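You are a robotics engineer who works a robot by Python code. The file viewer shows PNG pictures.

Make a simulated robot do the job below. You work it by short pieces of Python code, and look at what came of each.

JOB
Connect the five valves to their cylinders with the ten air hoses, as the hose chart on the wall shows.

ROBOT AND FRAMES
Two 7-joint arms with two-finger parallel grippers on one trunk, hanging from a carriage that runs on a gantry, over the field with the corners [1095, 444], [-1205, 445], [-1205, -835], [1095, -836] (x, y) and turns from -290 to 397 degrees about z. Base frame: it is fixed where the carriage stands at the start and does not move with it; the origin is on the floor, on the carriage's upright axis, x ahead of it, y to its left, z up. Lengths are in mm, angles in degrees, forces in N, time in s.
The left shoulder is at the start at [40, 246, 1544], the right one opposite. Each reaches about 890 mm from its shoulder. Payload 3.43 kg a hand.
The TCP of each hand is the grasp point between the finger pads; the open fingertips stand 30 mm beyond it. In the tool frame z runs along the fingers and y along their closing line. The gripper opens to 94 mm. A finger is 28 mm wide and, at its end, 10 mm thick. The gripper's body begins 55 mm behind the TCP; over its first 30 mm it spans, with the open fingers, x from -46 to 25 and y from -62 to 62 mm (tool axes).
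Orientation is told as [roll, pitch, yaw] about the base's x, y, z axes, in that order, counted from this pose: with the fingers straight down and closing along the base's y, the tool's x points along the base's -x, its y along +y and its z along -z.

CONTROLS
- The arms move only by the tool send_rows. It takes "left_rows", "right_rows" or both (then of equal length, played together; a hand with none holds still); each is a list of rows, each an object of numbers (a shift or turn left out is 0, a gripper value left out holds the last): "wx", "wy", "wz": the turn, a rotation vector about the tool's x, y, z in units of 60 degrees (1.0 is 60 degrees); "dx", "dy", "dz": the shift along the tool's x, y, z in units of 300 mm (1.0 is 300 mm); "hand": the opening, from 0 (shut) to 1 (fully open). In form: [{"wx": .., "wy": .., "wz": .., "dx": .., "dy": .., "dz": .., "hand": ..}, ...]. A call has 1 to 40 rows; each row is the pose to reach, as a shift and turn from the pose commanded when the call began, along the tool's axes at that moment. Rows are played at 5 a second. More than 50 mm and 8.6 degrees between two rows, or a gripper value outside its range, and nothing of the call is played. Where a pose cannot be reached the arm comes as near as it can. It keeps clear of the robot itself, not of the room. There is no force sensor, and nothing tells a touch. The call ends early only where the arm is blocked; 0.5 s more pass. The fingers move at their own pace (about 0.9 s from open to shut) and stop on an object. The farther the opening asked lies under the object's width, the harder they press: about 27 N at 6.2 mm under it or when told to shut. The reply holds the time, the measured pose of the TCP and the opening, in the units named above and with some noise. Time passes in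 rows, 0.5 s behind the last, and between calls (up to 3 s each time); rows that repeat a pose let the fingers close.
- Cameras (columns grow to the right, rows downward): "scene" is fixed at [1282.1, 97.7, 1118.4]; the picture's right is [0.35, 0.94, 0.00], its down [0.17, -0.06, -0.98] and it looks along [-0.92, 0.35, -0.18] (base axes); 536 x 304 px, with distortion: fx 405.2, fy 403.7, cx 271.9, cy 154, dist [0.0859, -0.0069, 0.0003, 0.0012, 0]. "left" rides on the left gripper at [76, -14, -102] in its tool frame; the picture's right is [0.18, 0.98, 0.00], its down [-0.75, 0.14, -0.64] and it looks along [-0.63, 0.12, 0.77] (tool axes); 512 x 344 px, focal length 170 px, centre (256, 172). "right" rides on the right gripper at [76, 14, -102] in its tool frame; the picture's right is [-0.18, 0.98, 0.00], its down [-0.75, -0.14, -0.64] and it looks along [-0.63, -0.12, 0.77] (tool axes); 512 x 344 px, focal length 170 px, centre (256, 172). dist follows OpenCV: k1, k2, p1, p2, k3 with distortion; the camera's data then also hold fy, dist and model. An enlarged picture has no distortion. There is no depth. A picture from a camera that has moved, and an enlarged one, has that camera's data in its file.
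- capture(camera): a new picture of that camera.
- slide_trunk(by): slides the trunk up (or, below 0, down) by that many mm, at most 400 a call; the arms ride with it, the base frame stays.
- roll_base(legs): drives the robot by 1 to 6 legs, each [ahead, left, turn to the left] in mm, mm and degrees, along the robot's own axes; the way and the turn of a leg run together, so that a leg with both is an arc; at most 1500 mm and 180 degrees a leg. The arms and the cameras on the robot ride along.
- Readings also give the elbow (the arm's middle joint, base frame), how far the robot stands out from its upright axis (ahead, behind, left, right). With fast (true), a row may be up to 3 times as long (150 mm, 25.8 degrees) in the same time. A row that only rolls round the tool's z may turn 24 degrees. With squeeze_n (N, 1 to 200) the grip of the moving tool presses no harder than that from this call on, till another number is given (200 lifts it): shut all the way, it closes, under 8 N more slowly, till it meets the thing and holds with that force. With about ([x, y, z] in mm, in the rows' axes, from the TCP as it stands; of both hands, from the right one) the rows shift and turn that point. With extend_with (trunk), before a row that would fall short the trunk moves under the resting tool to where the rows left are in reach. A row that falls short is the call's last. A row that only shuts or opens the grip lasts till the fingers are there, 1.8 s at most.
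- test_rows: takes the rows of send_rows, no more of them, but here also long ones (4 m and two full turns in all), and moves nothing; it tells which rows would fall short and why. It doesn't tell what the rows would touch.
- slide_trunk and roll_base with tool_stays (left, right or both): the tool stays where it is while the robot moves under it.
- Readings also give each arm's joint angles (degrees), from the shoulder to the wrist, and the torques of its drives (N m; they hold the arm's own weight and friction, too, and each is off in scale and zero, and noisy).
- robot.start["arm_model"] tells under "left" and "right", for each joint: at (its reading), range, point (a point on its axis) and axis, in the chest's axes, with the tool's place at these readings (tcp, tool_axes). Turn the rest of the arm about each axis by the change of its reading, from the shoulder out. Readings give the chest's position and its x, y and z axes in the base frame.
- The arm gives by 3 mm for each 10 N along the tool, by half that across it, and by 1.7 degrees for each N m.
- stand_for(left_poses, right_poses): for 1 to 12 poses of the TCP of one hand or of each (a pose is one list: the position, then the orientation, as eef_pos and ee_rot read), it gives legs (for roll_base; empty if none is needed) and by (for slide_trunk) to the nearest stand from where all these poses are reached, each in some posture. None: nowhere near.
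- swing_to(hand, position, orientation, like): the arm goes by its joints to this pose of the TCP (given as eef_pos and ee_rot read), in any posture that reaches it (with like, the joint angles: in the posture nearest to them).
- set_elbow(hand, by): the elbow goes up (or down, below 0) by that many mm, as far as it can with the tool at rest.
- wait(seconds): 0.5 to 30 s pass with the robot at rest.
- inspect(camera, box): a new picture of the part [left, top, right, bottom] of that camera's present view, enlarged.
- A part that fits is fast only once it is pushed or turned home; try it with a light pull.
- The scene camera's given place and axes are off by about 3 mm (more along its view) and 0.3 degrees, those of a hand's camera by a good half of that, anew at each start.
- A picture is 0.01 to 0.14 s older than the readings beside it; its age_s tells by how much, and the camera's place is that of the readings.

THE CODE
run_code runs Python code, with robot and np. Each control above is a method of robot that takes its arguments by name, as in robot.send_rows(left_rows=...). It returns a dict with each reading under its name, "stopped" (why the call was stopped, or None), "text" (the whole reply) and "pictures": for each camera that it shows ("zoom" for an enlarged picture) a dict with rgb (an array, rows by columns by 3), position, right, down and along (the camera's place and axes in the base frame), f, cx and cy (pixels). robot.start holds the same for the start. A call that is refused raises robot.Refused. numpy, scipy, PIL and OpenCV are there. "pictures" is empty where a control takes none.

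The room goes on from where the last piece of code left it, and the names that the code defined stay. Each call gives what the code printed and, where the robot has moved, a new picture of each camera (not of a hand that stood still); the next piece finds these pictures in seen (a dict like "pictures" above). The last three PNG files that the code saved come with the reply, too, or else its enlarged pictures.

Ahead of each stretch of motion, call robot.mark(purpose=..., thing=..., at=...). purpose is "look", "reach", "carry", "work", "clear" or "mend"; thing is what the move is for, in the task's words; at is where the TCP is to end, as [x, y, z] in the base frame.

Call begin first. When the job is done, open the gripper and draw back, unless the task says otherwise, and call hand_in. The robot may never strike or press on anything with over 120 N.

Request:
begin()

```text
The code runs in /workdir/runs/start0.
clock: 0.0
left_eef_pos: [227.0, 318.6, 1094.9]
left_ee_rot: [0.0, 0.0, 0.0]
left_width: 94.1
left_joint angles: [-33.1, -3.6, 11.2, 134.5, 15.3, -101.8, -26.3]
left_joint torques: [-0.44, 0.94, 0.6, 8.49, -0.03, -0.08, 0.02]
left_elbow: [-116.7, 231.7, 1244.2]
right_eef_pos: [539.2, 23.3, 1069.4]
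right_ee_rot: [0.0, 0.0, 0.0]
right_width: 94.0
right_joint angles: [28.7, -14.5, -24.4, 61.0, -1.0, -92.9, 29.2]
right_joint torques: [17.98, -8.55, 0.52, 8.46, -0.02, -0.06, 0.03]
right_elbow: [221.9, -148.3, 1271.4]
trunk travel left (down, up): [-697.0, 84.0]
robot x, y, heading: [1.5, -3.1, -0.2]
stands out: [592.0, 190.0, 381.0, 316.0]
chest position: [-0.0, 1.3, 1543.9]
chest axes: [[1.0, 0.0, 0.0], [0.0, 1.0, 0.0], [0.0, 0.0, 1.0]]
at 0 s; pictures: scene, right, left
```

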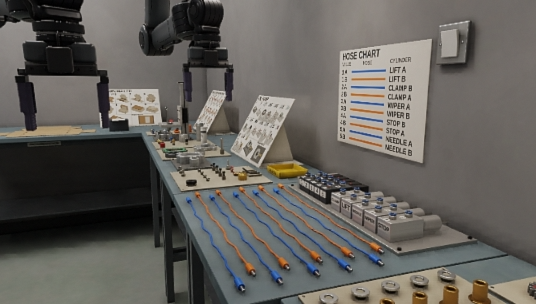

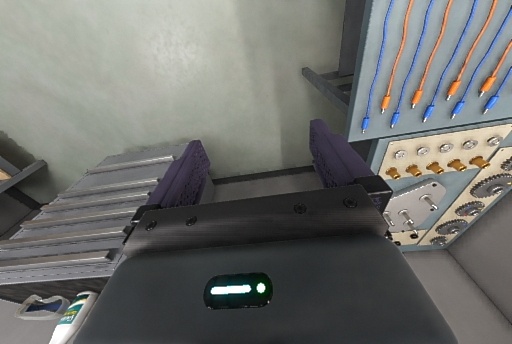

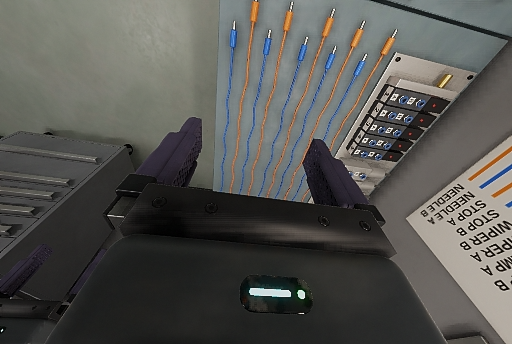

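```python
import json, pickle
from PIL import Image
print(robot.start.keys())
for k,v in robot.start['pictures'].items():
    print(k,{a:b for a,b in v.items() if a!='rgb'})
print(robot.start['arm_model'])
r=robot.inspect(camera='scene',box=[330,30,440,170]); print(r['text'])
Image.fromarray(r['pictures']['zoom']['rgb']).save('chart.png')
r=robot.inspect(camera='scene',box=[285,160,485,265]); 
Image.fromarray(r['pictures']['zoom']['rgb']).save('z1.png')
r=robot.inspect(camera='scene',box=[170,170,400,304]); 
Image.fromarray(r['pictures']['zoom']['rgb']).save('z2.png')
print({a:b for a,b in r['pictures']['zoom'].items() if a!='rgb'},r['pictures']['zoom']['rgb'].shape)
```

```text
dict_keys(['stopped', 'text', 'clock', 'left_eef_pos', 'left_ee_rot', 'left_width', 'left_joint angles', 'left_joint torques', 'left_elbow', 'right_eef_pos', 'right_ee_rot', 'right_width', 'right_joint angles', 'right_joint torques', 'right_elbow', 'trunk travel left (down, up)', 'robot x, y, heading', 'stands out', 'chest position', 'chest axes', 'pictures', 'arm_model'])
scene {'position': array([1282.1,   97.7, 1118.4]), 'right': array([0.3539, 0.9353, 0.    ]), 'down': array([ 0.1713, -0.0648, -0.9831]), 'along': array([-0.9195,  0.3479, -0.1832]), 'f': 405.2, 'cx': 271.9, 'cy': 154.0, 'fy': 403.7, 'dist': array([ 0.0859, -0.0069,  0.0003,  0.0012,  0.    ]), 'model': 'radial', 'age_s': 0.041}
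right {'position': array([ 463.2,   38.4, 1171. ]), 'right': array([0.1846, 0.9828, 0.    ]), 'down': array([ 0.7536, -0.1415,  0.6419]), 'along': array([ 0.6309, -0.1184, -0.7669]), 'f': 169.5, 'cx': 256.0, 'cy': 172.0, 'age_s': 0.039}
left {'position': array([ 153.2,  305.5, 1197.4]), 'right': array([-1.846e-01,  9.828e-01, -1.000e-04]), 'down': array([0.7531, 0.1416, 0.6425]), 'along': array([ 0.6314,  0.1185, -0.7663]), 'f': 169.5, 'cx': 256.0, 'cy': 172.0, 'age_s': 0.019}
{'left': {'at': [-33.11, -3.61, 11.15, 134.53, 15.31, -101.78, -26.3], 'range': [[-66.0, 170.0], [-23.0, 147.0], [-147.0, 147.0], [2.0, 144.0], [-84.0, 84.0], [-115.0, 115.0], [-172.0, 172.0]], 'point': [[40.0, 173.2, 0.0], [40.0, 246.2, 0.0], [-15.4, 239.8, -84.9], [-119.2, 230.9, -300.3], [159.2, 285.2, -275.1], [227.8, 319.1, -259.2], [227.8, 319.1, -314.2]], 'axis': [[0.0, -1.0, 0.0], [0.8376, 0.0, -0.5463], [0.5452, 0.0629, 0.836], [0.1957, -0.9792, -0.0539], [-0.1831, -0.0905, 0.9789], [0.4432, -0.8964, 0.0], [-0.0001, -0.0001, 1.0]], 'slides': [False, False, False, False, False, False, False], 'tcp': [227.8, 319.1, -449.2], 'tool_axes': [[-1.0, -0.0001, -0.0001], [-0.0001, 1.0, 0.0001], [0.0001, 0.0001, -1.0]]}, 'right': {'at': [28.72, -14.48, -24.43, 61.02, -1.03, -92.9, 29.2], 'range': [[-66.0, 170.0], [-23.0, 147.0], [-147.0, 147.0], [2.0, 144.0], [-84.0, 84.0], [-115.0, 115.0], [-172.0, 172.0]], 'point': [[40.0, -173.2, 0.0], [40.0, -246.2, 0.0], [87.3, -220.8, -86.3], [221.1, -148.9, -271.1], [471.6, -14.7, -288.0], [539.8, 23.3, -284.1], [539.8, 23.3, -339.1]], 'axis': [[0.0, -1.0, 0.0], [-0.877, 0.0, -0.4806], [0.4653, 0.25, -0.8491], [0.4721, -0.8816, -0.0009], [0.0443, 0.0247, -0.9987], [0.4878, -0.8729, 0.0], [0.0001, 0.0, -1.0]], 'slides': [False, False, False, False, False, False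, False], 'tcp': [539.8, 23.3, -474.1], 'tool_axes': [[-1.0, 0.0001, -0.0001], [0.0001, 1.0, 0.0], [0.0001, 0.0, -1.0]]}}
2.20 times; it has an f, cx and cy of its own
{'position': array([1282.1,   97.7, 1118.4]), 'right': array([0.3539, 0.9353, 0.    ]), 'down': array([ 0.1713, -0.0648, -0.9831]), 'along': array([-0.9195,  0.3479, -0.1832]), 'f': 934.2, 'cx': 238.6, 'cy': -36.8, 'age_s': 0.041} (306, 536, 3)
at 0 s; pictures: chart.png, z1.png, z2.png
```

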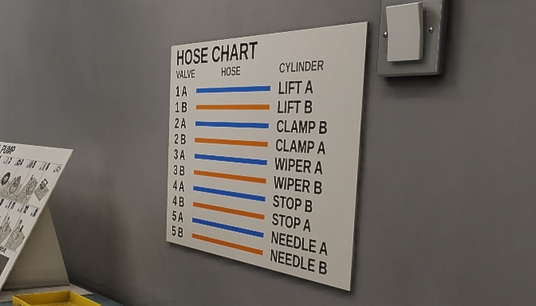

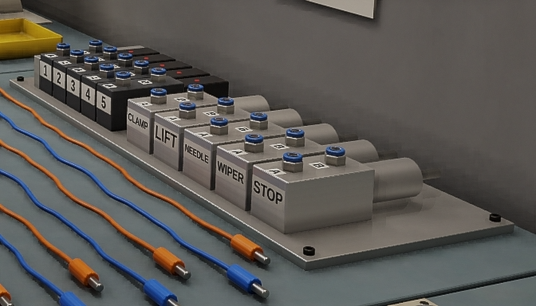

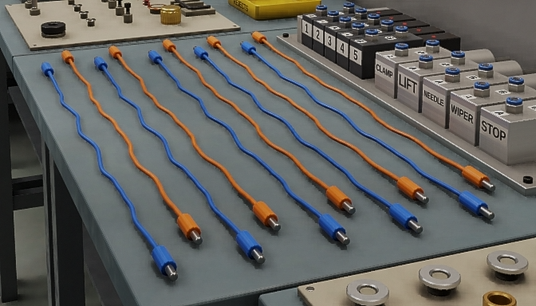

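```python
def zoom(cam,box,name=None):
    r=robot.inspect(camera=cam,box=list(box)); p=r['pictures']['zoom']
    if name: Image.fromarray(p['rgb']).save(name)
    return p
Z={}
Z['s_v']=zoom('scene',[292,165,382,215],'a.png')
Z['s_c']=zoom('scene',[330,185,440,250],'b.png')
Z['l_v']=zoom('left',[330,50,470,170],'c.png')
for k,p in Z.items(): print(k,p['rgb'].shape,p['f'],p['cx'],p['cy'])
```

```text
s_v (306, 536, 3) 2433.9 -120.5 -63.4
s_c (306, 536, 3) 1906.2 -256.9 -144.1
l_v (344, 512, 3) 485.8 -156.8 349.7
at 0 s; pictures: a.png, b.png, c.png
```

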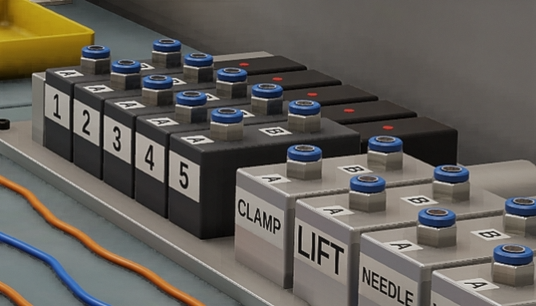

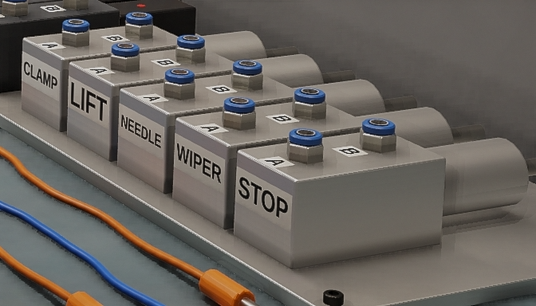

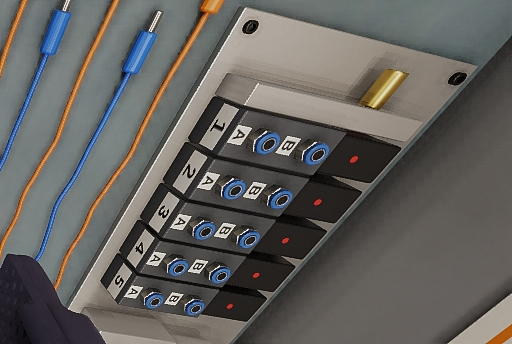

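```python
Z['l_e']=zoom('left',[220,0,410,100],'a.png')
Z['r_e']=zoom('right',[350,60,512,150],'b.png')
Z['s_e']=zoom('scene',[225,235,395,300],'c.png')
for k,p in Z.items(): print(k,p['rgb'].shape,p['f'],p['cx'],p['cy'])
```

```text
s_v (306, 536, 3) 2433.9 -120.5 -63.4
s_c (306, 536, 3) 1906.2 -256.9 -144.1
l_v (344, 512, 3) 485.8 -156.8 349.7
l_e (344, 512, 3) 456.6 97.0 463.5
r_e (344, 512, 3) 535.6 -297.1 383.8
s_e (306, 536, 3) 1290.3 148.7 -182.3
at 0 s; pictures: a.png, b.png, c.png
```

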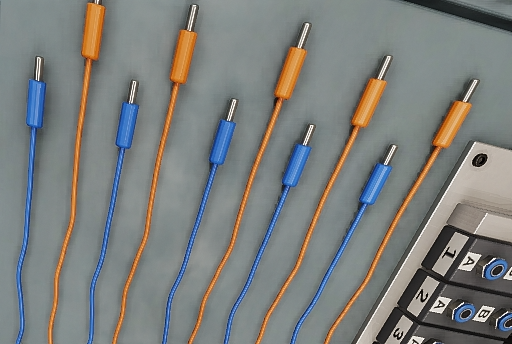

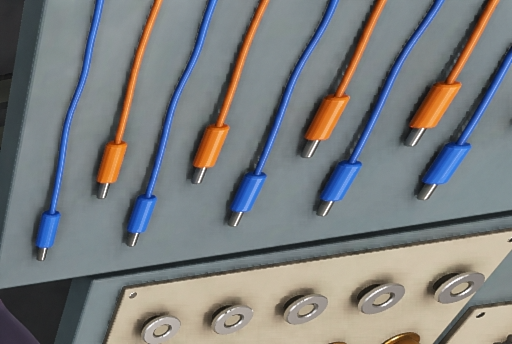

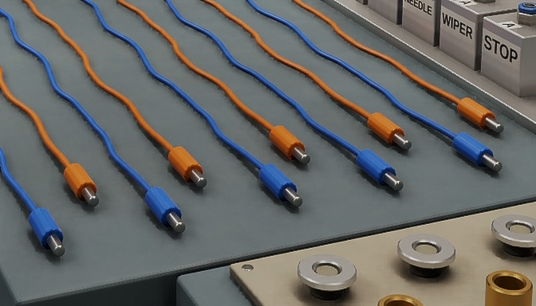

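```python
def ray(p,u,v):
    d=p['along']+p['right']*(u-p['cx'])/p['f']+p['down']*(v-p['cy'])/p.get('fy',p['f'])
    return np.array(p['position'],float), d/np.linalg.norm(d)
def tri(*obs):
    A=np.zeros((3,3));b=np.zeros(3);R=[]
    for p,u,v in obs:
        o,d=ray(p,u,v);M=np.eye(3)-np.outer(d,d);A+=M;b+=M@o;R.append((o,M))
    x=np.linalg.solve(A,b)
    return x,[round(float(np.linalg.norm(M@(x-o))),2) for o,M in R]
def onz(p,u,v,z):
    o,d=ray(p,u,v);return o+d*(z-o[2])/d[2]
def proj(p,X):
    q=np.array(X,float)-p['position'];w=q@p['along']
    return np.array([p['cx']+p['f']*(q@p['right'])/w,p['cy']+p.get('fy',p['f'])*(q@p['down'])/w])
np.set_printoptions(precision=1,suppress=True,linewidth=160)
sv={'1A':(96,48),'2A':(126,63),'3A':(157,79),'4A':(191,95),'5A':(227,112),'1B':(167,42),'2B':(199,57),'3B':(232,72),'4B':(267,88),'5B':(304,104)}
lv={'1A':(267,144),'2A':(233,188),'3A':(204,230),'4A':(178,267),'5A':(153,300),'1B':(316,154),'2B':(280,199),'3B':(248,238),'4B':(220,274),'5B':(194,307)}
for k in sv: print(k,*tri((Z['s_v'],*sv[k]),(Z['l_v'],*lv[k])))
# hose ends near (+x) : sleeves' centres
se=[(45,224),(80,181),(161,204),(186,162),(277,181),(286,141),(375,167),(384,127),(471,148),(476,112)]
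re=[(48,229),(112,162),(142,214),(210,146),(247,192),(327,119),(340,181),(435,106),(445,164)]
for a,b in zip(se,re): print(*tri((Z['s_e'],*a),(Z['r_e'],*b)))
```

```text
1A [205.4 621.4 839.3] [0.01, 0.01]
2A [238.6 621.2 838.5] [0.65, 0.65]
3A [272.9 621.  838.9] [0.06, 0.06]
4A [307.  621.2 839.1] [0.01, 0.01]
5A [341.5 620.8 839.1] [0.51, 0.51]
1B [205.1 661.5 839. ] [0.05, 0.05]
2B [239.3 661.5 838.7] [0.06, 0.06]
3B [272.9 661.3 838.6] [0.38, 0.38]
4B [306.8 661.3 838.7] [0.22, 0.22]
5B [341.3 660.8 839.3] [0.25, 0.25]
[679.3 266.  785.1] [2.1, 2.1]
[636.  299.5 783.6] [1.61, 1.61]
[679.8 331.5 785. ] [1.47, 1.47]
[637.1 363.1 784.2] [2.27, 2.27]
[676.8 402.3 784.1] [1.91, 1.91]
[632.2 430.8 784.8] [1.25, 1.25]
[680.3 463.6 784. ] [1.38, 1.38]
[636.4 495.9 785.1] [1.27, 1.27]
[680.3 528.6 784.8] [1.5, 1.5]
at 0 s; pictures: none, as the robot has not moved
```

```python
le=[(35,104),(93,31),(127,125),(183,57),(222,143),(290,73),(296,165),(369,103),(375,184),(451,124)]
Z['s_f']=zoom('scene',[180,178,300,215],'a.png')
for a in le: print(onz(Z['l_e'],*a,784.5))
tips=[(40,58),(99,-5),(136,80),(195,5),(235,99),(308,23),(311,124),(389,56),(394,145),(476,79)]
for a in tips: print('tip',onz(Z['l_e'],*a,784.5))
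sc={'CLAMP A':(76,23),'LIFT A':(125,46),'NEEDLE A':(180,73),'WIPER A':(239,102),'STOP A':(306,135),'CLAMP B':(140,16),'LIFT B':(191,39),'NEEDLE B':(248,65),'WIPER B':(310,93),'STOP B':(378,125)}
for k in sc: print(k,onz(Z['s_c'],*sc[k],839))
Z['l_c']=zoom('left',[325,150,405,220],'b.png')
Z['r_c']=zoom('right',[400,0,512,80],'c.png')
```

```text
[173.8 264.5 784.5]
[129.1 298.2 784.5]
[173.5 331.5 784.5]
[130.4 360.3 784.5]
[170.9 403.2 784.5]
[124.7 435.  784.5]
[173.6 463.6 784.5]
[129.5 497.5 784.5]
[173.9 529.9 784.5]
[129.4 562.8 784.5]
tip [148.8 265.4 784.5]
tip [112.  299.  784.5]
tip [147.9 331.9 784.5]
tip [105.1 360.3 784.5]
tip [144.9 403.1 784.5]
tip [ 99.4 435.4 784.5]
tip [148.2 462.8 784.5]
tip [104.3 496.8 784.5]
tip [148.4 529.5 784.5]
tip [103.9 562.9 784.5]
CLAMP A [408.1 622.1 839. ]
LIFT A [456.  623.1 839. ]
NEEDLE A [507.  622.9 839. ]
WIPER A [556.6 622.8 839. ]
STOP A [607.5 622.6 839. ]
CLAMP B [408.  662.5 839. ]
LIFT B [457.  662.7 839. ]
NEEDLE B [507.4 662.7 839. ]
WIPER B [556.9 662.9 839. ]
STOP B [607.5 662.  839. ]
at 0 s; pictures: a.png, b.png, c.png
```

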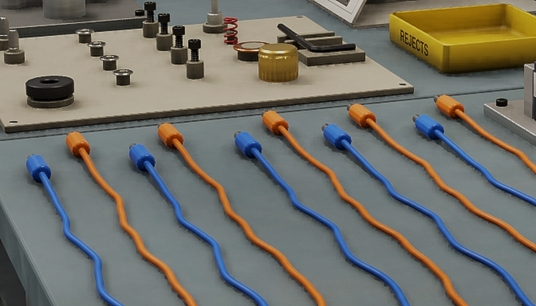

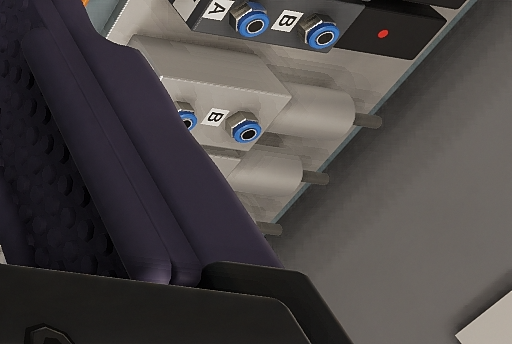

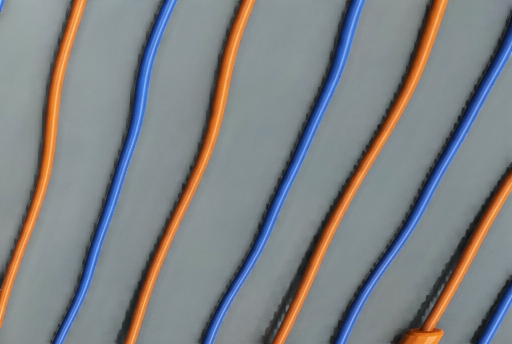

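```python
Z['g_r']=zoom('scene',[0,0,140,140],'a.png')
Z['g_l']=zoom('scene',[130,0,260,110],'b.png')
Z['g_r2']=zoom('scene',[5,65,125,135],'c.png')
```

```text
at 0 s; pictures: a.png, b.png, c.png
```

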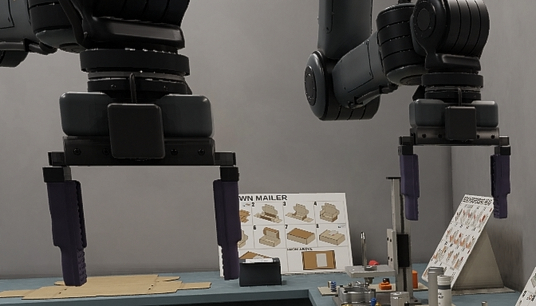

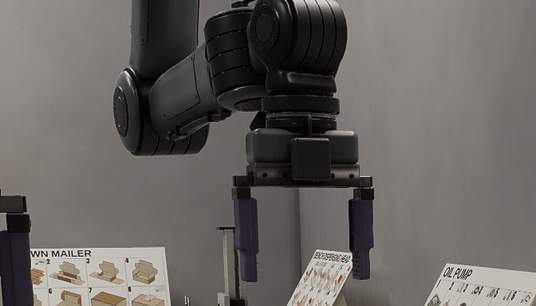

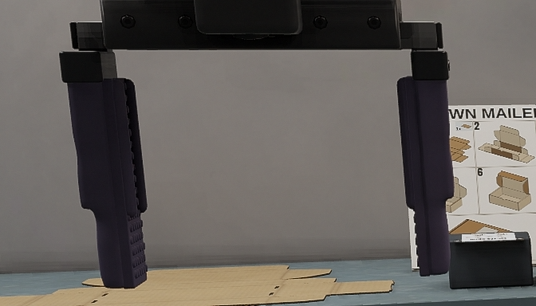

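```python
Z['f1']=zoom('right',[120,110,240,230],'a.png')
Z['f2']=zoom('left',[0,230,100,320],'b.png')
Z['p1']=zoom('left',[290,0,375,57],'c.png')
```

```text
at 0 s; pictures: a.png, b.png, c.png
```

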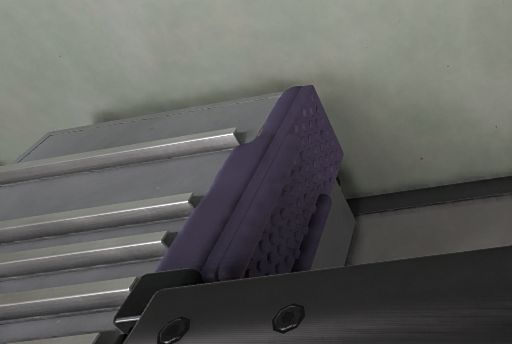

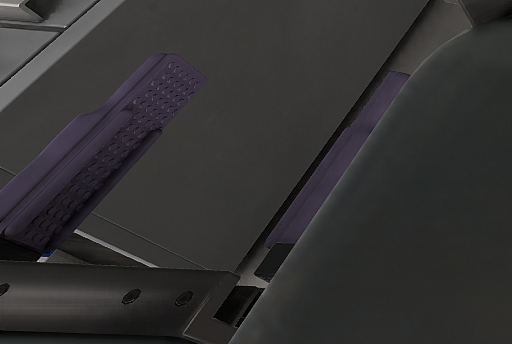

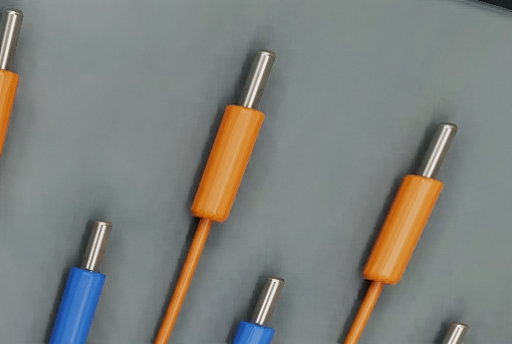

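```python
from scipy.spatial.transform import Rotation as Rot
from scipy.optimize import least_squares
p=Z['p1']
for n,(u,v) in dict(tipend=(266,51),sl_front=(246,108),sl_back=(210,219),L=(211,156),R=(247,165),tl=(248,78),tr=(266,82),hl=(178,280),hr=(191,283)).items(): print(n,onz(p,u,v,784.5))
# port dims
p=Z['s_c']; d=(np.array([607.5,622.6,839])-p['position'])@p['along']; print('mm/px',d/p['f'], 'collar',35*d/p['f'])
R0=np.diag([-1.,1,-1])
def rpy2R(r): return Rot.from_euler('xyz',r,degrees=True).as_matrix()@R0
def R2rpy(R): return Rot.from_matrix(R@R0.T).as_euler('xyz',degrees=True)
AM=robot.start['arm_model']
def fk(h,q):
    m=AM[h];R=np.eye(3);t=np.zeros(3);pts=[]
    for i in range(7):
        a=np.array(m['axis'][i]);a/=np.linalg.norm(a);c=np.array(m['point'][i])
        pts.append(R@c+t)
        Ri=Rot.from_rotvec(a*np.radians(q[i]-m['at'][i])).as_matrix()
        t=R@(c-Ri@c)+t;R=R@Ri
    return R@np.array(m['tcp'])+t,R@np.array(m['tool_axes']).T,pts
def Rz(a): return Rot.from_euler('z',a,degrees=True).as_matrix()
def ik(h,P,R,chest,head,q0,w=0.02):
    Rc=Rz(head);Pl=Rc.T@(P-chest);Rl=Rc.T@R
    rg=np.array(AM[h]['range']);q0=np.clip(q0,rg[:,0]+1,rg[:,1]-1)
    def f(q):
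        p,r,_=fk(h,q)
        return np.r_[p-Pl,200*Rot.from_matrix(r@Rl.T).as_rotvec(),w*(q-q0)]
    s=least_squares(f,q0,bounds=(rg[:,0],rg[:,1]))
    return s.x,np.linalg.norm(f(s.x)[:6]),Rc@fk(h,s.x)[2][3]+chest
TH=55
def toolR(a,wrist,th=None):
    # a: plug tip direction, wrist: unit direction (perp. to a) toward the wrist side
    th=np.radians(TH if th is None else th);a=np.array(a,float);w=np.array(wrist,float)
    z=a*np.cos(th)-w*np.sin(th);x=a*np.sin(th)+w*np.cos(th)
    return np.c_[x,np.cross(z,x),z]
def insR(phi,th=None): # phi>0: hand comes from front-right (+x), <0 from front-left
    return toolR([0,0,-1],[np.sin(np.radians(phi)),-np.cos(np.radians(phi)),0],th)
for cy,cz in [(0,1544),(0,1400),(100,1544),(100,1450),(0,1350)]:
    ch=np.array([400,cy,cz]);print('stand',ch)
    for h,s in (('left',-1),('right',1)):
        q=np.array([0,10,0,90,0,-60,0.])
        for P,R in [((400+s*255,563,810),toolR([s,0,0],[0,0,1])),((400+s*255,265,810),toolR([s,0,0],[0,0,1])),((240 if s<0 else 410,640,870),insR(25*s)),((341 if s<0 else 607,600,870),insR(25*s))]:
            qq,e,el=ik(h,np.array(P,float),R,ch,90,q);print('  ',h,P,qq.round(0),round(e,1),el.round(0))
```

```text
tipend [ 99.4 435.1 784.5]
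sl_front [112.  435.1 784.5]
sl_back [138.2 435.9 784.5]
L [124.1 429.6 784.5]
R [124.  441.4 784.5]
tl [105.8 432.6 784.5]
tr [105.6 438.3 784.5]
hl [154.7 432.5 784.5]
hr [154.6 437.  784.5]
mm/px 0.4480607963487567 collar 15.682127872206484
stand [ 400    0 1544]
   left (145, 563, 810) [ 38.  -2. -50.  10.   0. -51. -52.] 66.9 [ 190.  262. 1289.]
   left (145, 265, 810) [ 10.  21. -66.  63.  -8. -79. -20.] 0.0 [  57.  106. 1225.]
   left (240, 640, 870) [ 36.   2. -56.  10.  -0.  15.  38.] 24.0 [ 166.  256. 1281.]
   left (341, 600, 870) [ 32.  -7. -36.  10.  -0.  12.  16.] 10.6 [ 212.  240. 1275.]
   right (655, 563, 810) [ 38.  -2. -50.  10.  -0. -51. -52.] 67.0 [ 610.  262. 1289.]
   right (655, 265, 810) [ 10.  21. -66.  63.  -8. -79. -20.] 0.0 [ 743.  106. 1225.]
   right (410, 640, 870) [ 35. -11. -31.  10.  -0.   7.  11.] 43.9 [ 567.  251. 1289.]
   right (607, 600, 870) [ 33.   7. -50.  11.  -3.  22.  33.] 1.2 [ 662.  242. 1271.]
stand [ 400    0 1400]
   left (145, 563, 810) [ 40.   5. -48.  33. -15. -80. -44.] 0.0 [ 146.  275. 1154.]
   left (145, 265, 810) [  -3.   29.  -44.   99.  -29. -102.  -16.] 0.0 [   6.   46. 1093.]
   left (240, 640, 870) [ 15.   2.  -1.  64. -23. -24.  -3.] 0.0 [ 143.  158. 1081.]
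   left (341, 600, 870) [  9.  -4. -12.  71. -10. -26.  -5.] 0.0 [ 185.  121. 1071.]
   right (655, 563, 810) [ 40.   5. -48.  33. -15. -80. -44.] 0.0 [ 654.  275. 1154.]
   right (655, 265, 810) [  -3.   29.  -44.   99.  -29. -102.  -16.] 0.0 [ 794.   46. 1093.]
   right (410, 640, 870) [ 18.  -9. -13.  57.  -5. -22.  -7.] 0.0 [ 584.  173. 1093.]
   right (607, 600, 870) [  8.   6.   2.  73. -29. -24.   1.] 0.0 [ 685.  116. 1071.]
stand [ 400  100 1544]
   left (145, 563, 810) [ 33.  -3. -54.  10.  -0. -57. -46.] 16.5 [ 199.  338. 1271.]
   left (145, 265, 810) [  4.  27. -75.  73.  -5. -81. -12.] 0.0 [  26.  168. 1230.]
   left (240, 640, 870) [ 10.   3.  -7.  44. -18.   1.  -7.] 0.0 [ 138.  231. 1217.]
   left (341, 600, 870) [  4.  -4. -13.  50.  -7.  -1.  -9.] 0.0 [ 187.  194. 1210.]
   right (655, 563, 810) [ 33.  -3. -54.  10.  -0. -57. -46.] 16.6 [ 601.  338. 1271.]
   right (655, 265, 810) [  4.  27. -75.  73.  -5. -81. -12.] 0.0 [ 774.  168. 1230.]
   right (410, 640, 870) [ 16. -10. -14.  31.  -4.   4. -10.] 0.0 [ 577.  263. 1234.]
   right (607, 600, 870) [  2.   8.  -5.  53. -22.   0.  -5.] 0.0 [ 690.  185. 1210.]
stand [ 400  100 1450]
   left (145, 563, 810) [ 26.  14. -50.  53. -19. -84. -32.] 0.0 [  96.  304. 1157.]
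   left (145, 265, 810) [ -3.  35. -63.  96. -23. -95.  -2.] 0.0 [ -20.  138. 1157.]
   left (240, 640, 870) [ -0.   4.  -5.  74. -20. -18.  -2.] 0.0 [ 130.  169. 1112.]
   left (341, 600, 870) [ -5.  -2. -15.  78.  -7. -19.  -6.] 0.0 [ 171.  138. 1110.]
   right (655, 563, 810) [ 26.  14. -50.  53. -19. -84. -32.] 0.0 [ 704.  304. 1157.]
   right (655, 265, 810) [ -3.  35. -62.  96. -23. -95.  -2.] 0.0 [ 820.  138. 1157.]
   right (410, 640, 870) [  3.  -7. -18.  68.  -2. -18.  -8.] 0.0 [ 596.  186. 1117.]
   right (607, 600, 870) [ -7.   9.  -1.  81. -25. -16.   2.] 0.0 [ 699.  130. 1114.]
stand [ 400    0 1350]
   left (145, 563, 810) [ 37.  10. -42.  49. -24. -91. -39.] 0.0 [ 114.  261. 1094.]
   left (145, 265, 810) [  -8.   28.  -36.  108.  -30. -109.  -21.] 0.0 [   9.   21. 1043.]
   left (240, 640, 870) [ 13.   2.   0.  74. -26. -32.   0.] 0.0 [ 144.  147. 1027.]
   left (341, 600, 870) [  7.  -4. -12.  81. -11. -34.  -3.] 0.0 [ 183.  112. 1019.]
   right (655, 563, 810) [ 37.  10. -42.  49. -24. -91. -39.] 0.0 [ 686.  261. 1094.]
   right (655, 265, 810) [  -8.   28.  -36.  108.  -30. -109.  -21.] 0.0 [ 791.   21. 1043.]
   right (410, 640, 870) [ 16.  -9. -15.  68.  -5. -31.  -6.] 0.0 [ 588.  159. 1037.]
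   right (607, 600, 870) [  6.   6.   3.  82. -32. -31.   6.] 0.0 [ 686.  108. 1019.]
at 0 s; pictures: none, as the robot has not moved
```

```python
np.set_printoptions(precision=2,suppress=True,linewidth=160)
for k,p in Z.items():
    if k[0] in 'lrfp': print(k,p['position'],np.round(p['along']*1000,1))
r=robot.capture(camera='left'); print(r.keys()); print(r['text'])
LP=[[145,563,810,*R2rpy(toolR([-1,0,0],[0,0,1]))],[145,265,810,*R2rpy(toolR([-1,0,0],[0,0,1]))],[240,640,870,*R2rpy(insR(-25))]]
RP=[[655,563,810,*R2rpy(toolR([1,0,0],[0,0,1]))],[655,265,810,*R2rpy(toolR([1,0,0],[0,0,1]))],[410,640,870,*R2rpy(insR(25))]]
print(np.array(LP),np.array(RP))
r=robot.stand_for(left_poses=[list(map(float,x)) for x in LP],right_poses=[list(map(float,x)) for x in RP]);print(r)
```

```text
l_v [ 153.2  305.5 1197.4] [ 631.4  118.5 -766.3]
l_e [ 153.2  305.5 1197.4] [ 631.4  118.5 -766.3]
r_e [ 463.2   38.4 1171. ] [ 630.9 -118.4 -766.9]
l_c [ 153.2  305.5 1197.4] [ 631.4  118.5 -766.3]
r_c [ 463.2   38.4 1171. ] [ 630.9 -118.4 -766.9]
f1 [ 463.2   38.4 1171. ] [ 630.9 -118.4 -766.9]
f2 [ 153.2  305.5 1197.4] [ 631.4  118.5 -766.3]
p1 [ 153.2  305.5 1197.4] [ 631.4  118.5 -766.3]
dict_keys(['stopped', 'text', 'taken', 'pictures'])
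taken
[[145. 563. 810.   0.  35.   0.]
 [145. 265. 810.   0.  35.   0.]
 [240. 640. 870.   0. -55.  65.]] [[655. 563. 810.   0.  35. 180.]
 [655. 265. 810.   0.  35. 180.]
 [410. 640. 870.   0. -55. 115.]]
{'stopped': None, 'text': 'legs: [[225.0, 375.0, 0.0], [0.0, 0.0, 30.0]]\nby: -200.0', 'legs': [[225.0, 375.0, 0.0], [0.0, 0.0, 30.0]], 'by': -200.0, 'pictures': {}}
at 0 s; pictures: scene
```

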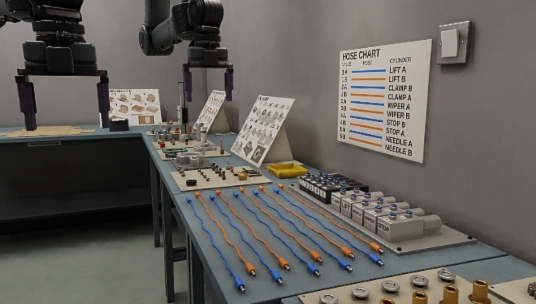

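```python
import cv2
PORT={}
for i in range(5):
    PORT[f'{i+1}A']=np.array([205+34*i,621.3,839.]);PORT[f'{i+1}B']=np.array([205+34*i,661.3,839.])
for i,n in enumerate(['CLAMP','LIFT','NEEDLE','WIPER','STOP']):
    PORT[n+' A']=np.array([407+50*i,621.8,839.]);PORT[n+' B']=np.array([407+50*i,661.8,839.])
def zoomat(cam,X,base=None,k=6,name=None):
    # enlarged picture centred on 3D point X
    base=base or robot.capture(camera=cam)['pictures'][cam]
    H,W=base['rgb'].shape[:2]
    if cam=='scene':
        q=np.array(X,float)-base['position'];x=(q@base['right'])/(q@base['along']);y=(q@base['down'])/(q@base['along'])
        r2=x*x+y*y;s=1+0.0859*r2-0.0069*r2*r2;u,v=base['cx']+base['f']*x*s,base['cy']+base['fy']*y*s
    else: u,v=proj(base,X)
    w,h=W/k,H/k
    l=int(round(min(max(u-w/2,0),W-w)));t=int(round(min(max(v-h/2,0),H-h)))
    return zoom(cam,[l,t,min(W,l+int(round(w))),min(H,t+int(round(h)))],name)
S0=robot.start['pictures']
CAL={}
CAL['l0a']=zoomat('left',(PORT['2A']+PORT['2B'])/2,S0['left'],name='a.png')
CAL['l0b']=zoomat('left',(PORT['5A']+PORT['5B'])/2,S0['left'],name='b.png')
CAL['s0a']=zoomat('scene',(PORT['3A']+PORT['3B'])/2,S0['scene'])
CAL['s0b']=zoomat('scene',(PORT['LIFT A']+PORT['LIFT B'])/2,S0['scene'])
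CAL['s0c']=zoomat('scene',(PORT['WIPER A']+PORT['WIPER B'])/2,S0['scene'],name='c.png')
```

```text
at 0 s; pictures: a.png, b.png, c.png
```

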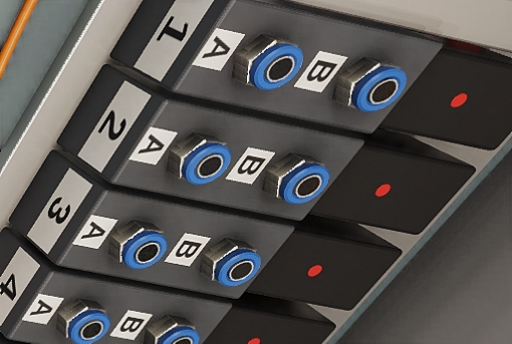

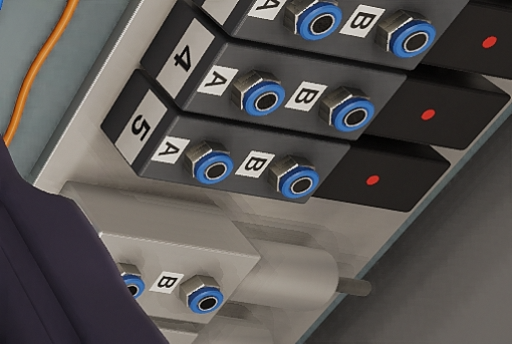

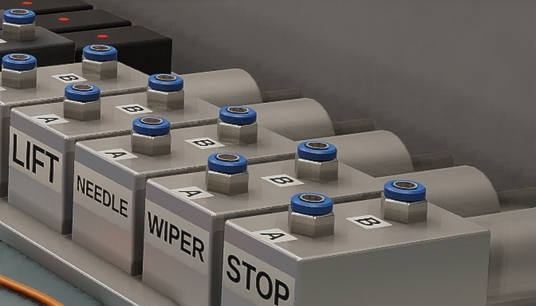

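```python
robot.mark(purpose='reach',thing='orange air hose nearest the valves',at=[636,563,800])
r=robot.roll_base(legs=[[392.7,-235.6,90]]);print(r['text']);LAST=r
```

```text
clock: 4.2
left_eef_pos: [85.5, 329.3, 1094.3]
left_ee_rot: [0.0, 0.1, 89.3]
left_width: 94.1
left_joint angles: [-33.1, -3.6, 11.2, 134.5, 15.3, -101.8, -26.3]
left_joint torques: [-0.67, 1.29, 0.48, 8.35, -0.04, -0.12, 0.01]
left_elbow: [168.5, -18.5, 1240.7]
right_eef_pos: [383.3, 638.9, 1068.9]
right_ee_rot: [0.0, -0.1, 89.3]
right_width: 94.0
right_joint angles: [28.7, -14.5, -24.4, 61.0, -1.0, -92.9, 29.2]
right_joint torques: [17.76, -8.4, 0.74, 8.83, -0.05, -0.02, 0.03]
right_elbow: [552.6, 318.3, 1272.8]
trunk travel left (down, up): [-697.0, 84.0]
robot x, y, heading: [405.0, 98.1, 89.1]
stands out: [592.0, 190.0, 381.0, 316.0]
chest position: [402.0, 98.7, 1543.7]
chest axes: [[0.0117, 0.9999, -0.0001], [-0.9999, 0.0117, 0.0001], [0.0001, 0.0001, 1.0]]
cut short: leg 1
at 4 s; pictures: scene, right, left
```

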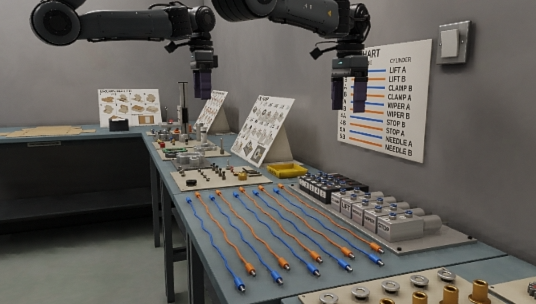

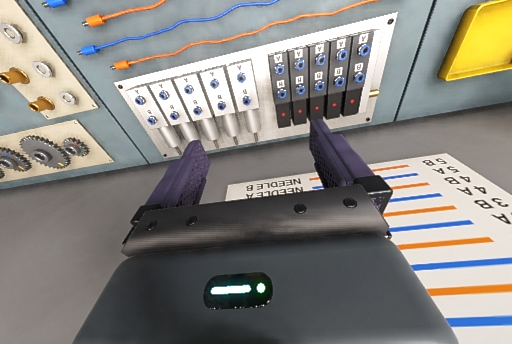

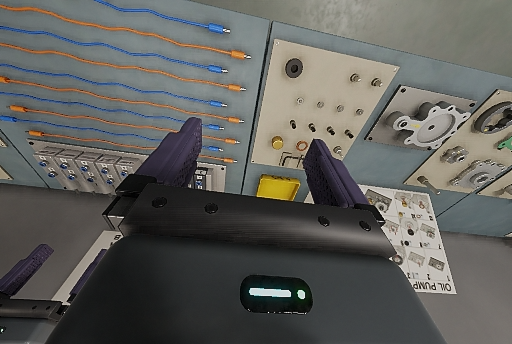

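```python
B=seen
for h in ('left','right'): print(h,B[h]['position'],B[h]['along']*1000,B[h]['age_s'])
CAL['r1a']=zoomat('right',(PORT['2A']+PORT['2B'])/2,B['right'])
CAL['r1b']=zoomat('right',(PORT['4A']+PORT['4B'])/2,B['right'],name='a.png')
CAL['r1c']=zoomat('right',(PORT['LIFT A']+PORT['LIFT B'])/2,B['right'])
CAL['r1d']=zoomat('right',(PORT['WIPER A']+PORT['WIPER B'])/2,B['right'],name='b.png')
CAL['l1a']=zoomat('left',(PORT['1A']+PORT['1B'])/2,B['left'])
CAL['l1b']=zoomat('left',(PORT['WIPER A']+PORT['WIPER B'])/2,B['left'],name='c.png')
for k in CAL: print(k,CAL[k]['position'],CAL[k]['f'])
```

```text
left [  99.1  254.1 1197.3] [-112.4  631.  -767.7] 0.017
right [ 369.7  563.5 1172.1] [ 126.5  629.1 -766.9] 0.038
l0a [ 153.2  305.5 1197.4] 1020.7
l0b [ 153.2  305.5 1197.4] 1020.7
s0a [1282.1   97.7 1118.4] 2427.5
s0b [1282.1   97.7 1118.4] 2427.5
s0c [1282.1   97.7 1118.4] 2427.5
r1a [ 369.7  563.5 1172.1] 1020.7
r1b [ 369.7  563.5 1172.1] 1020.7
r1c [ 369.7  563.5 1172.1] 1020.7
r1d [ 369.7  563.5 1172.1] 1020.7
l1a [  99.1  254.1 1197.3] 1020.7
l1b [  99.1  254.1 1197.3] 1020.7
at 4 s; pictures: a.png, b.png, c.png
```

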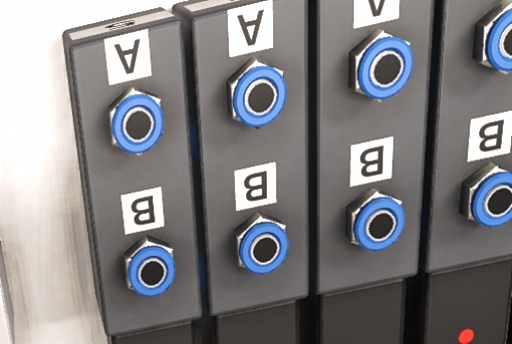

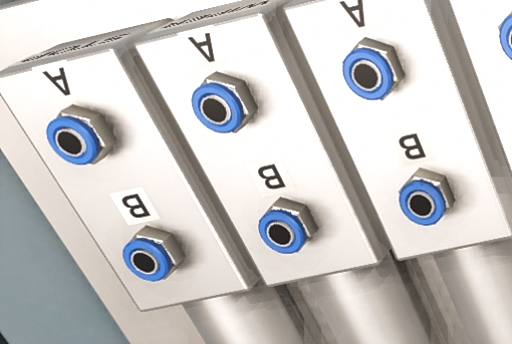

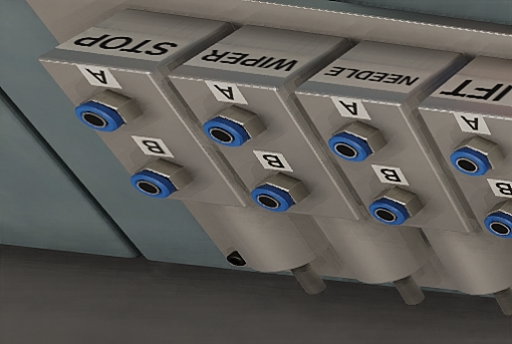

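```python
def projN(p,X):
    q=np.asarray(X,float)-p['position'];w=q@p['along']
    return np.stack([p['cx']+p['f']*(q@p['right'])/w,p['cy']+p.get('fy',p['f'])*(q@p['down'])/w],-1)
PIXOFF=0.5 # picture coords: pixel centre i is at i+0.5 ?
def rect(p,C,half=12,res=0.1,e1=(1,0,0),e2=(0,-1,0),half2=None):
    half2=half2 or half
    g=np.arange(-half,half+1e-6,res);g2=np.arange(-half2,half2+1e-6,res)
    X=np.array(C,float)+g[None,:,None]*np.array(e1,float)+g2[:,None,None]*np.array(e2,float)
    uv=(projN(p,X)-PIXOFF).astype(np.float32)
    return cv2.remap(p['rgb'],uv[...,0],uv[...,1],cv2.INTER_CUBIC)
def findport(p,C,half=10):
    im=rect(p,C,half).astype(np.float32);g=im[...,0]*0.5+im[...,1]*0.5
    n=50;yy,xx=np.mgrid[-n:n+1,-n:n+1];rr=np.hypot(xx,yy)*0.1
    T=np.where(rr<3.2,0,np.where(rr<4.1,1,0.45)).astype(np.float32);T=cv2.GaussianBlur(T,(0,0),2.5)
    res=cv2.matchTemplate(g,T,cv2.TM_CCOEFF_NORMED,mask=(rr<4.6).astype(np.float32))
    res=np.nan_to_num(res,nan=0,posinf=0,neginf=0)
    _,mx,_,loc=cv2.minMaxLoc(res);cx,cy=loc[0]+n,loc[1]+n
    X=np.array(C,float)+np.array([cx*0.1-half,-(cy*0.1-half),0])
    vis=im.astype(np.uint8).copy();cv2.circle(vis,(cx,cy),33,(255,0,0),1)
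    return X,mx,vis
OBS=[];tiles=[]
for k,p in CAL.items():
    H,W=p['rgb'].shape[:2]
    for n,C in PORT.items():
        u,v=projN(p,C)
        if 25<u<W-25 and 25<v<H-25:
            X,mx,vis=findport(p,C)
            if mx>0.5: OBS.append((k,n,projN(p,X)))
            print(k,n,X-C,round(mx,2));tiles.append(cv2.resize(vis,(100,100),interpolation=cv2.INTER_AREA))
def sheet(tiles,n=10,name='a.png'):
    t=list(tiles)
    while len(t)%n: t.append(np.zeros_like(t[0]))
    Image.fromarray(np.vstack([np.hstack(t[i:i+n]) for i in range(0,len(t),n)])).save(name)
sheet(tiles)
```

```text
l0a 1A [0.5 2.1 0. ] 0.8
l0a 1B [0.5 2.5 0. ] 0.82
l0a 2A [0.8 2.2 0. ] 0.83
l0a 2B [0.8 2.6 0. ] 0.82
l0a 3A [1.2 2.3 0. ] 0.82
l0a 3B [1.2 2.7 0. ] 0.78
l0b 3B [1.3 2.7 0. ] 0.82
l0b 4A [1.6 2.4 0. ] 0.83
l0b 4B [1.6 2.7 0. ] 0.87
l0b 5A [1.9 2.3 0. ] 0.85
l0b 5B [1.9 2.8 0. ] 0.86
l0b CLAMP A [4.5 2.3 0. ] 0.59
l0b CLAMP B [4.8 2.4 0. ] 0.87
s0a 1A [-2.2  1.5  0. ] 0.75
s0a 1B [-2.2  1.6  0. ] 0.78
s0a 2A [-2.3  1.6  0. ] 0.79
s0a 2B [-2.9  1.9  0. ] 0.77
s0a 3A [-2.7  1.8  0. ] 0.81
s0a 3B [-3.2  2.1  0. ] 0.77
s0a 4A [-3.2  2.1  0. ] 0.81
s0a 4B [-3.4  2.2  0. ] 0.69
s0a 5A [-3.3  2.3  0. ] 0.86
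s0a 5B [-3.7  2.5  0. ] 0.82
s0a CLAMP A [-2.1  2.2  0. ] 0.77
s0a CLAMP B [-2.3  2.5  0. ] 0.77
s0a LIFT A [-2.4  2.6  0. ] 0.84
s0b 2B [-2.5  1.7  0. ] 0.76
s0b 3B [-2.8  1.9  0. ] 0.76
s0b 4A [-2.7  1.9  0. ] 0.81
s0b 4B [-2.8  1.9  0. ] 0.68
s0b 5A [-2.9  2.   0. ] 0.82
s0b 5B [-3.4  2.3  0. ] 0.76
s0b CLAMP A [-1.9  2.2  0. ] 0.8
s0b CLAMP B [-2.2  2.4  0. ] 0.83
s0b LIFT A [-2.2  2.5  0. ] 0.83
s0b LIFT B [-2.4  2.7  0. ] 0.83
s0b NEEDLE A [-2.4  2.7  0. ] 0.83
s0b NEEDLE B [-2.6  2.9  0. ] 0.79
s0b WIPER A [-2.9  3.2  0. ] 0.82
s0b WIPER B [-3.2  3.5  0. ] 0.85
s0b STOP A [-2.8  3.3  0. ] 0.85
s0c CLAMP B [-2.2  2.4  0. ] 0.76
s0c LIFT A [-2.2  2.5  0. ] 0.84
s0c LIFT B [-2.4  2.7  0. ] 0.81
s0c NEEDLE A [-2.3  2.6  0. ] 0.82
s0c NEEDLE B [-2.6  2.9  0. ] 0.81
s0c WIPER A [-2.9  3.2  0. ] 0.81
s0c WIPER B [-3.1  3.5  0. ] 0.84
s0c STOP A [-2.7  3.2  0. ] 0.85
s0c STOP B [-3.   3.6  0. ] 0.84
r1a 1A [-1.5  1.   0. ] 0.81
r1a 1B [-1.6  1.2  0. ] 0.84
r1a 2A [-1.4  0.9  0. ] 0.78
r1a 2B [-1.4  1.1  0. ] 0.82
r1a 3A [-1.1  0.9  0. ] 0.78
r1a 3B [-1.2  1.1  0. ] 0.83
r1b 3A [-1.1  0.9  0. ] 0.78
r1b 3B [-1.2  1.1  0. ] 0.83
r1b 4A [-1.   0.8  0. ] 0.76
r1b 4B [-1.  1.  0.] 0.82
r1b 5A [-0.8  0.8  0. ] 0.8
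r1b 5B [-0.8  1.   0. ] 0.84
r1c CLAMP A [1.5 0.3 0. ] 0.81
r1c CLAMP B [1.5 0.5 0. ] 0.85
r1c LIFT A [1.7 0.2 0. ] 0.76
r1c LIFT B [1.8 0.5 0. ] 0.81
r1c NEEDLE A [1.9 0.2 0. ] 0.76
r1c NEEDLE B [2.1 0.4 0. ] 0.83
r1d NEEDLE A [2.  0.3 0. ] 0.77
r1d NEEDLE B [2.1 0.5 0. ] 0.83
r1d WIPER A [2.5 0.3 0. ] 0.76
r1d WIPER B [2.5 0.5 0. ] 0.83
r1d STOP A [2.7 0.2 0. ] 0.81
r1d STOP B [2.8 0.4 0. ] 0.86
l1a 1A [-1.1  1.2  0. ] 0.87
l1a 1B [-3.2 -4.4  0. ] 0.33
l1a 2A [-5.   3.1  0. ] 0.28
l1a 2B [4.9 0.  0. ] 0.29
l1a 3A [-1.6  3.8  0. ] 0.44
l1a 3B [-1.6 -2.   0. ] 0.36
l1a 4A [-2.5 -2.6  0. ] 0.34
l1a 4B [-0.6  5.   0. ] 0.31
l1b LIFT A [3.2 0.3 0. ] 0.88
l1b NEEDLE A [3.6 0.2 0. ] 0.88
l1b NEEDLE B [3.6 0.6 0. ] 0.89
l1b WIPER A [4.1 0.3 0. ] 0.87
l1b WIPER B [4.1 0.6 0. ] 0.89
l1b STOP A [4.3 0.1 0. ] 0.91
l1b STOP B [4.4 0.4 0. ] 0.91
at 4 s; pictures: a.png
```

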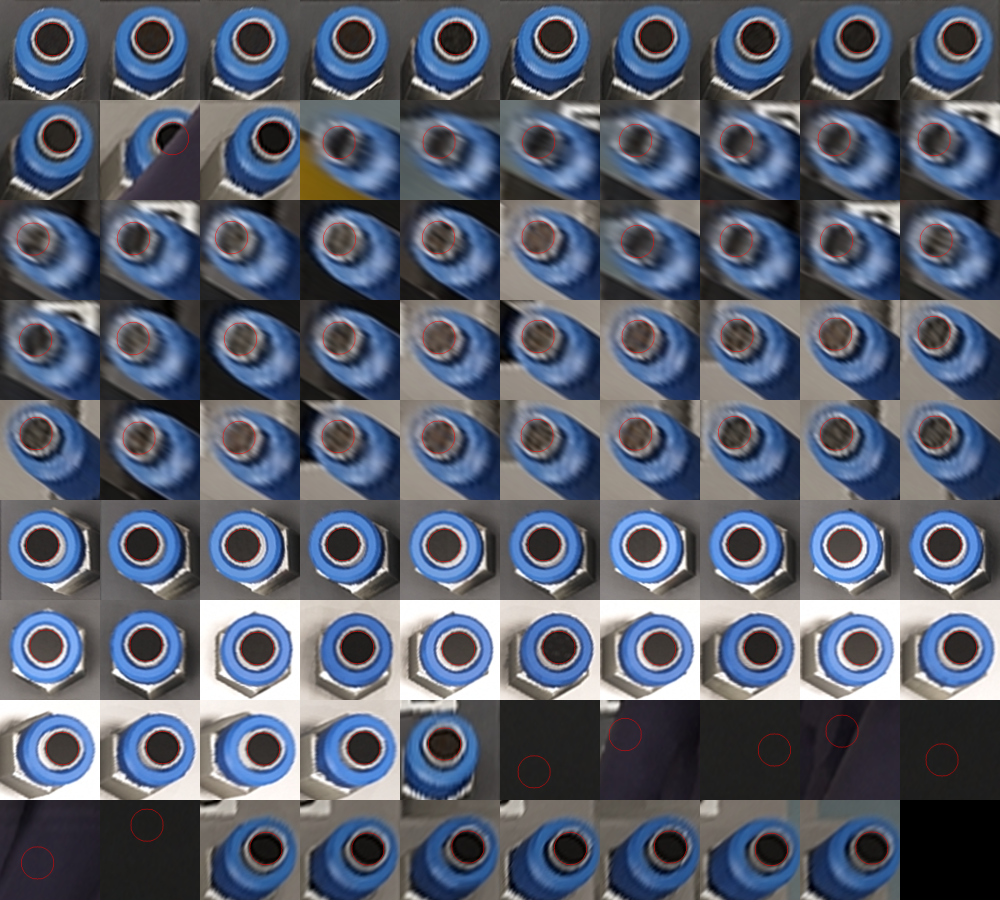

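```python
OBS=[o for o in OBS if not (o[0]=='l0b' and o[1]=='CLAMP A')]
def corr(p,c):
    # c: 3 shifts (mm, camera axes), 3 turns (deg, camera axes)
    A=np.c_[p['right'],p['down'],p['along']];U,_,Vt=np.linalg.svd(A);A=U@Vt
    A2=A@Rot.from_rotvec(np.radians(c[3:6])).as_matrix()
    q=dict(p);q['position']=p['position']+A@c[:3];q['right'],q['down'],q['along']=A2.T;return q
NAMES=list(PORT)
def board(b):
    out={}
    for n in NAMES:
        row=0 if n[-1]=='A' else 40+b[7]
        if n[0] in '12345': l=np.array([(int(n[0])-1)*(34+b[8]),row,0])
        else: l=np.array([204+b[4]+(50+b[9])*['CLAMP','LIFT','NEEDLE','WIPER','STOP'].index(n[:-2]),row+b[5],b[6]])
        out[n]=np.array([205,621.3,839])+b[:3]+Rz(b[3])@l
    return out
def runBA(OBS,viewsig=(0.2,0.02)):
    views=sorted({k[:2] if k[1].isdigit() and not k[2].isdigit() else k[:-1] for k,_,_ in OBS})
    vk=lambda k:k[:2] if k[1].isdigit() and not k[2].isdigit() else k[:-1]
    def unpack(x): return x[:10],{'l':x[10:16],'r':x[16:22],'s':x[22:28]},{v:x[28+6*i:34+6*i] for i,v in enumerate(views)}
    def f(x,raw=False):
        b,c,vv=unpack(x);P=board(b);res=[];cache={}
        for k,n,uv in OBS:
            if k not in cache: cache[k]=corr(CAL[k],c[k[0]]+vv[vk(k)])
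            res.append((projN(cache[k],P[n])-uv)/0.5)
        if raw: return np.array(res)*0.5
        pr=[b[4:]/np.array([5,2,2,0.05,0.02,0.02])]
        for k in 'lr': pr.append(c[k]/np.array([1.2,1.2,1.5,.15,.15,.15]))
        pr.append(c['s']/np.array([2.5,2.5,4,.25,.25,.25]))
        for v in views: pr.append(vv[v]/np.array([viewsig[0]]*3+[viewsig[1]]*3))
        return np.concatenate(res+pr)
    s=least_squares(f,np.zeros(28+6*len(views)))
    cov=np.linalg.inv(s.jac.T@s.jac);b,c,vv=unpack(s.x)
    print('board',b,'\n sd',np.sqrt(np.diag(cov))[:10]);print(c);print(vv);print('rms px',np.sqrt((f(s.x,True)**2).mean()))
    return board(b),c
P1,CC=runBA(OBS)
for n in P1: print(n,P1[n])
```

```text
board [-0.91 -2.34  2.39  0.06 -0.04 -0.01  0.09 -0.02  0.    0.  ] 
 sd [0.59 0.48 0.97 0.08 0.14 0.1  0.14 0.04 0.02 0.02]
{'l': array([-1.25, -0.25,  0.4 ,  0.11,  0.02, -0.1 ]), 'r': array([-0.46, -0.76, -1.72,  0.15,  0.07, -0.08]), 's': array([-1.4 ,  0.18, -2.64,  0.11, -0.07,  0.14])}
{'l0': array([ 0.01, -0.04, -0.02,  0.01,  0.  ,  0.  ]), 'l1': array([-0.04,  0.03,  0.03, -0.  ,  0.  , -0.  ]), 'r1': array([-0.01, -0.02, -0.03,  0.  ,  0.  , -0.  ]), 's0': array([-0.01,  0.  , -0.01,  0.  , -0.  ,  0.  ])}
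rms px 0.1335493767026521
1A [204.09 618.96 841.39]
1B [204.05 658.94 841.39]
2A [238.1  619.   841.39]
2B [238.05 658.98 841.39]
3A [272.1  619.04 841.39]
3B [272.06 659.01 841.39]
4A [306.1  619.07 841.39]
4B [306.06 659.05 841.39]
5A [340.11 619.11 841.39]
5B [340.06 659.09 841.39]
CLAMP A [408.06 619.18 841.48]
CLAMP B [408.01 659.16 841.48]
LIFT A [458.06 619.23 841.48]
LIFT B [458.01 659.21 841.48]
NEEDLE A [508.06 619.29 841.48]
NEEDLE B [508.01 659.27 841.48]
WIPER A [558.06 619.34 841.48]
WIPER B [558.02 659.32 841.48]
STOP A [608.06 619.4  841.48]
STOP B [608.02 659.38 841.48]
at 4 s; pictures: none, as the robot has not moved
```

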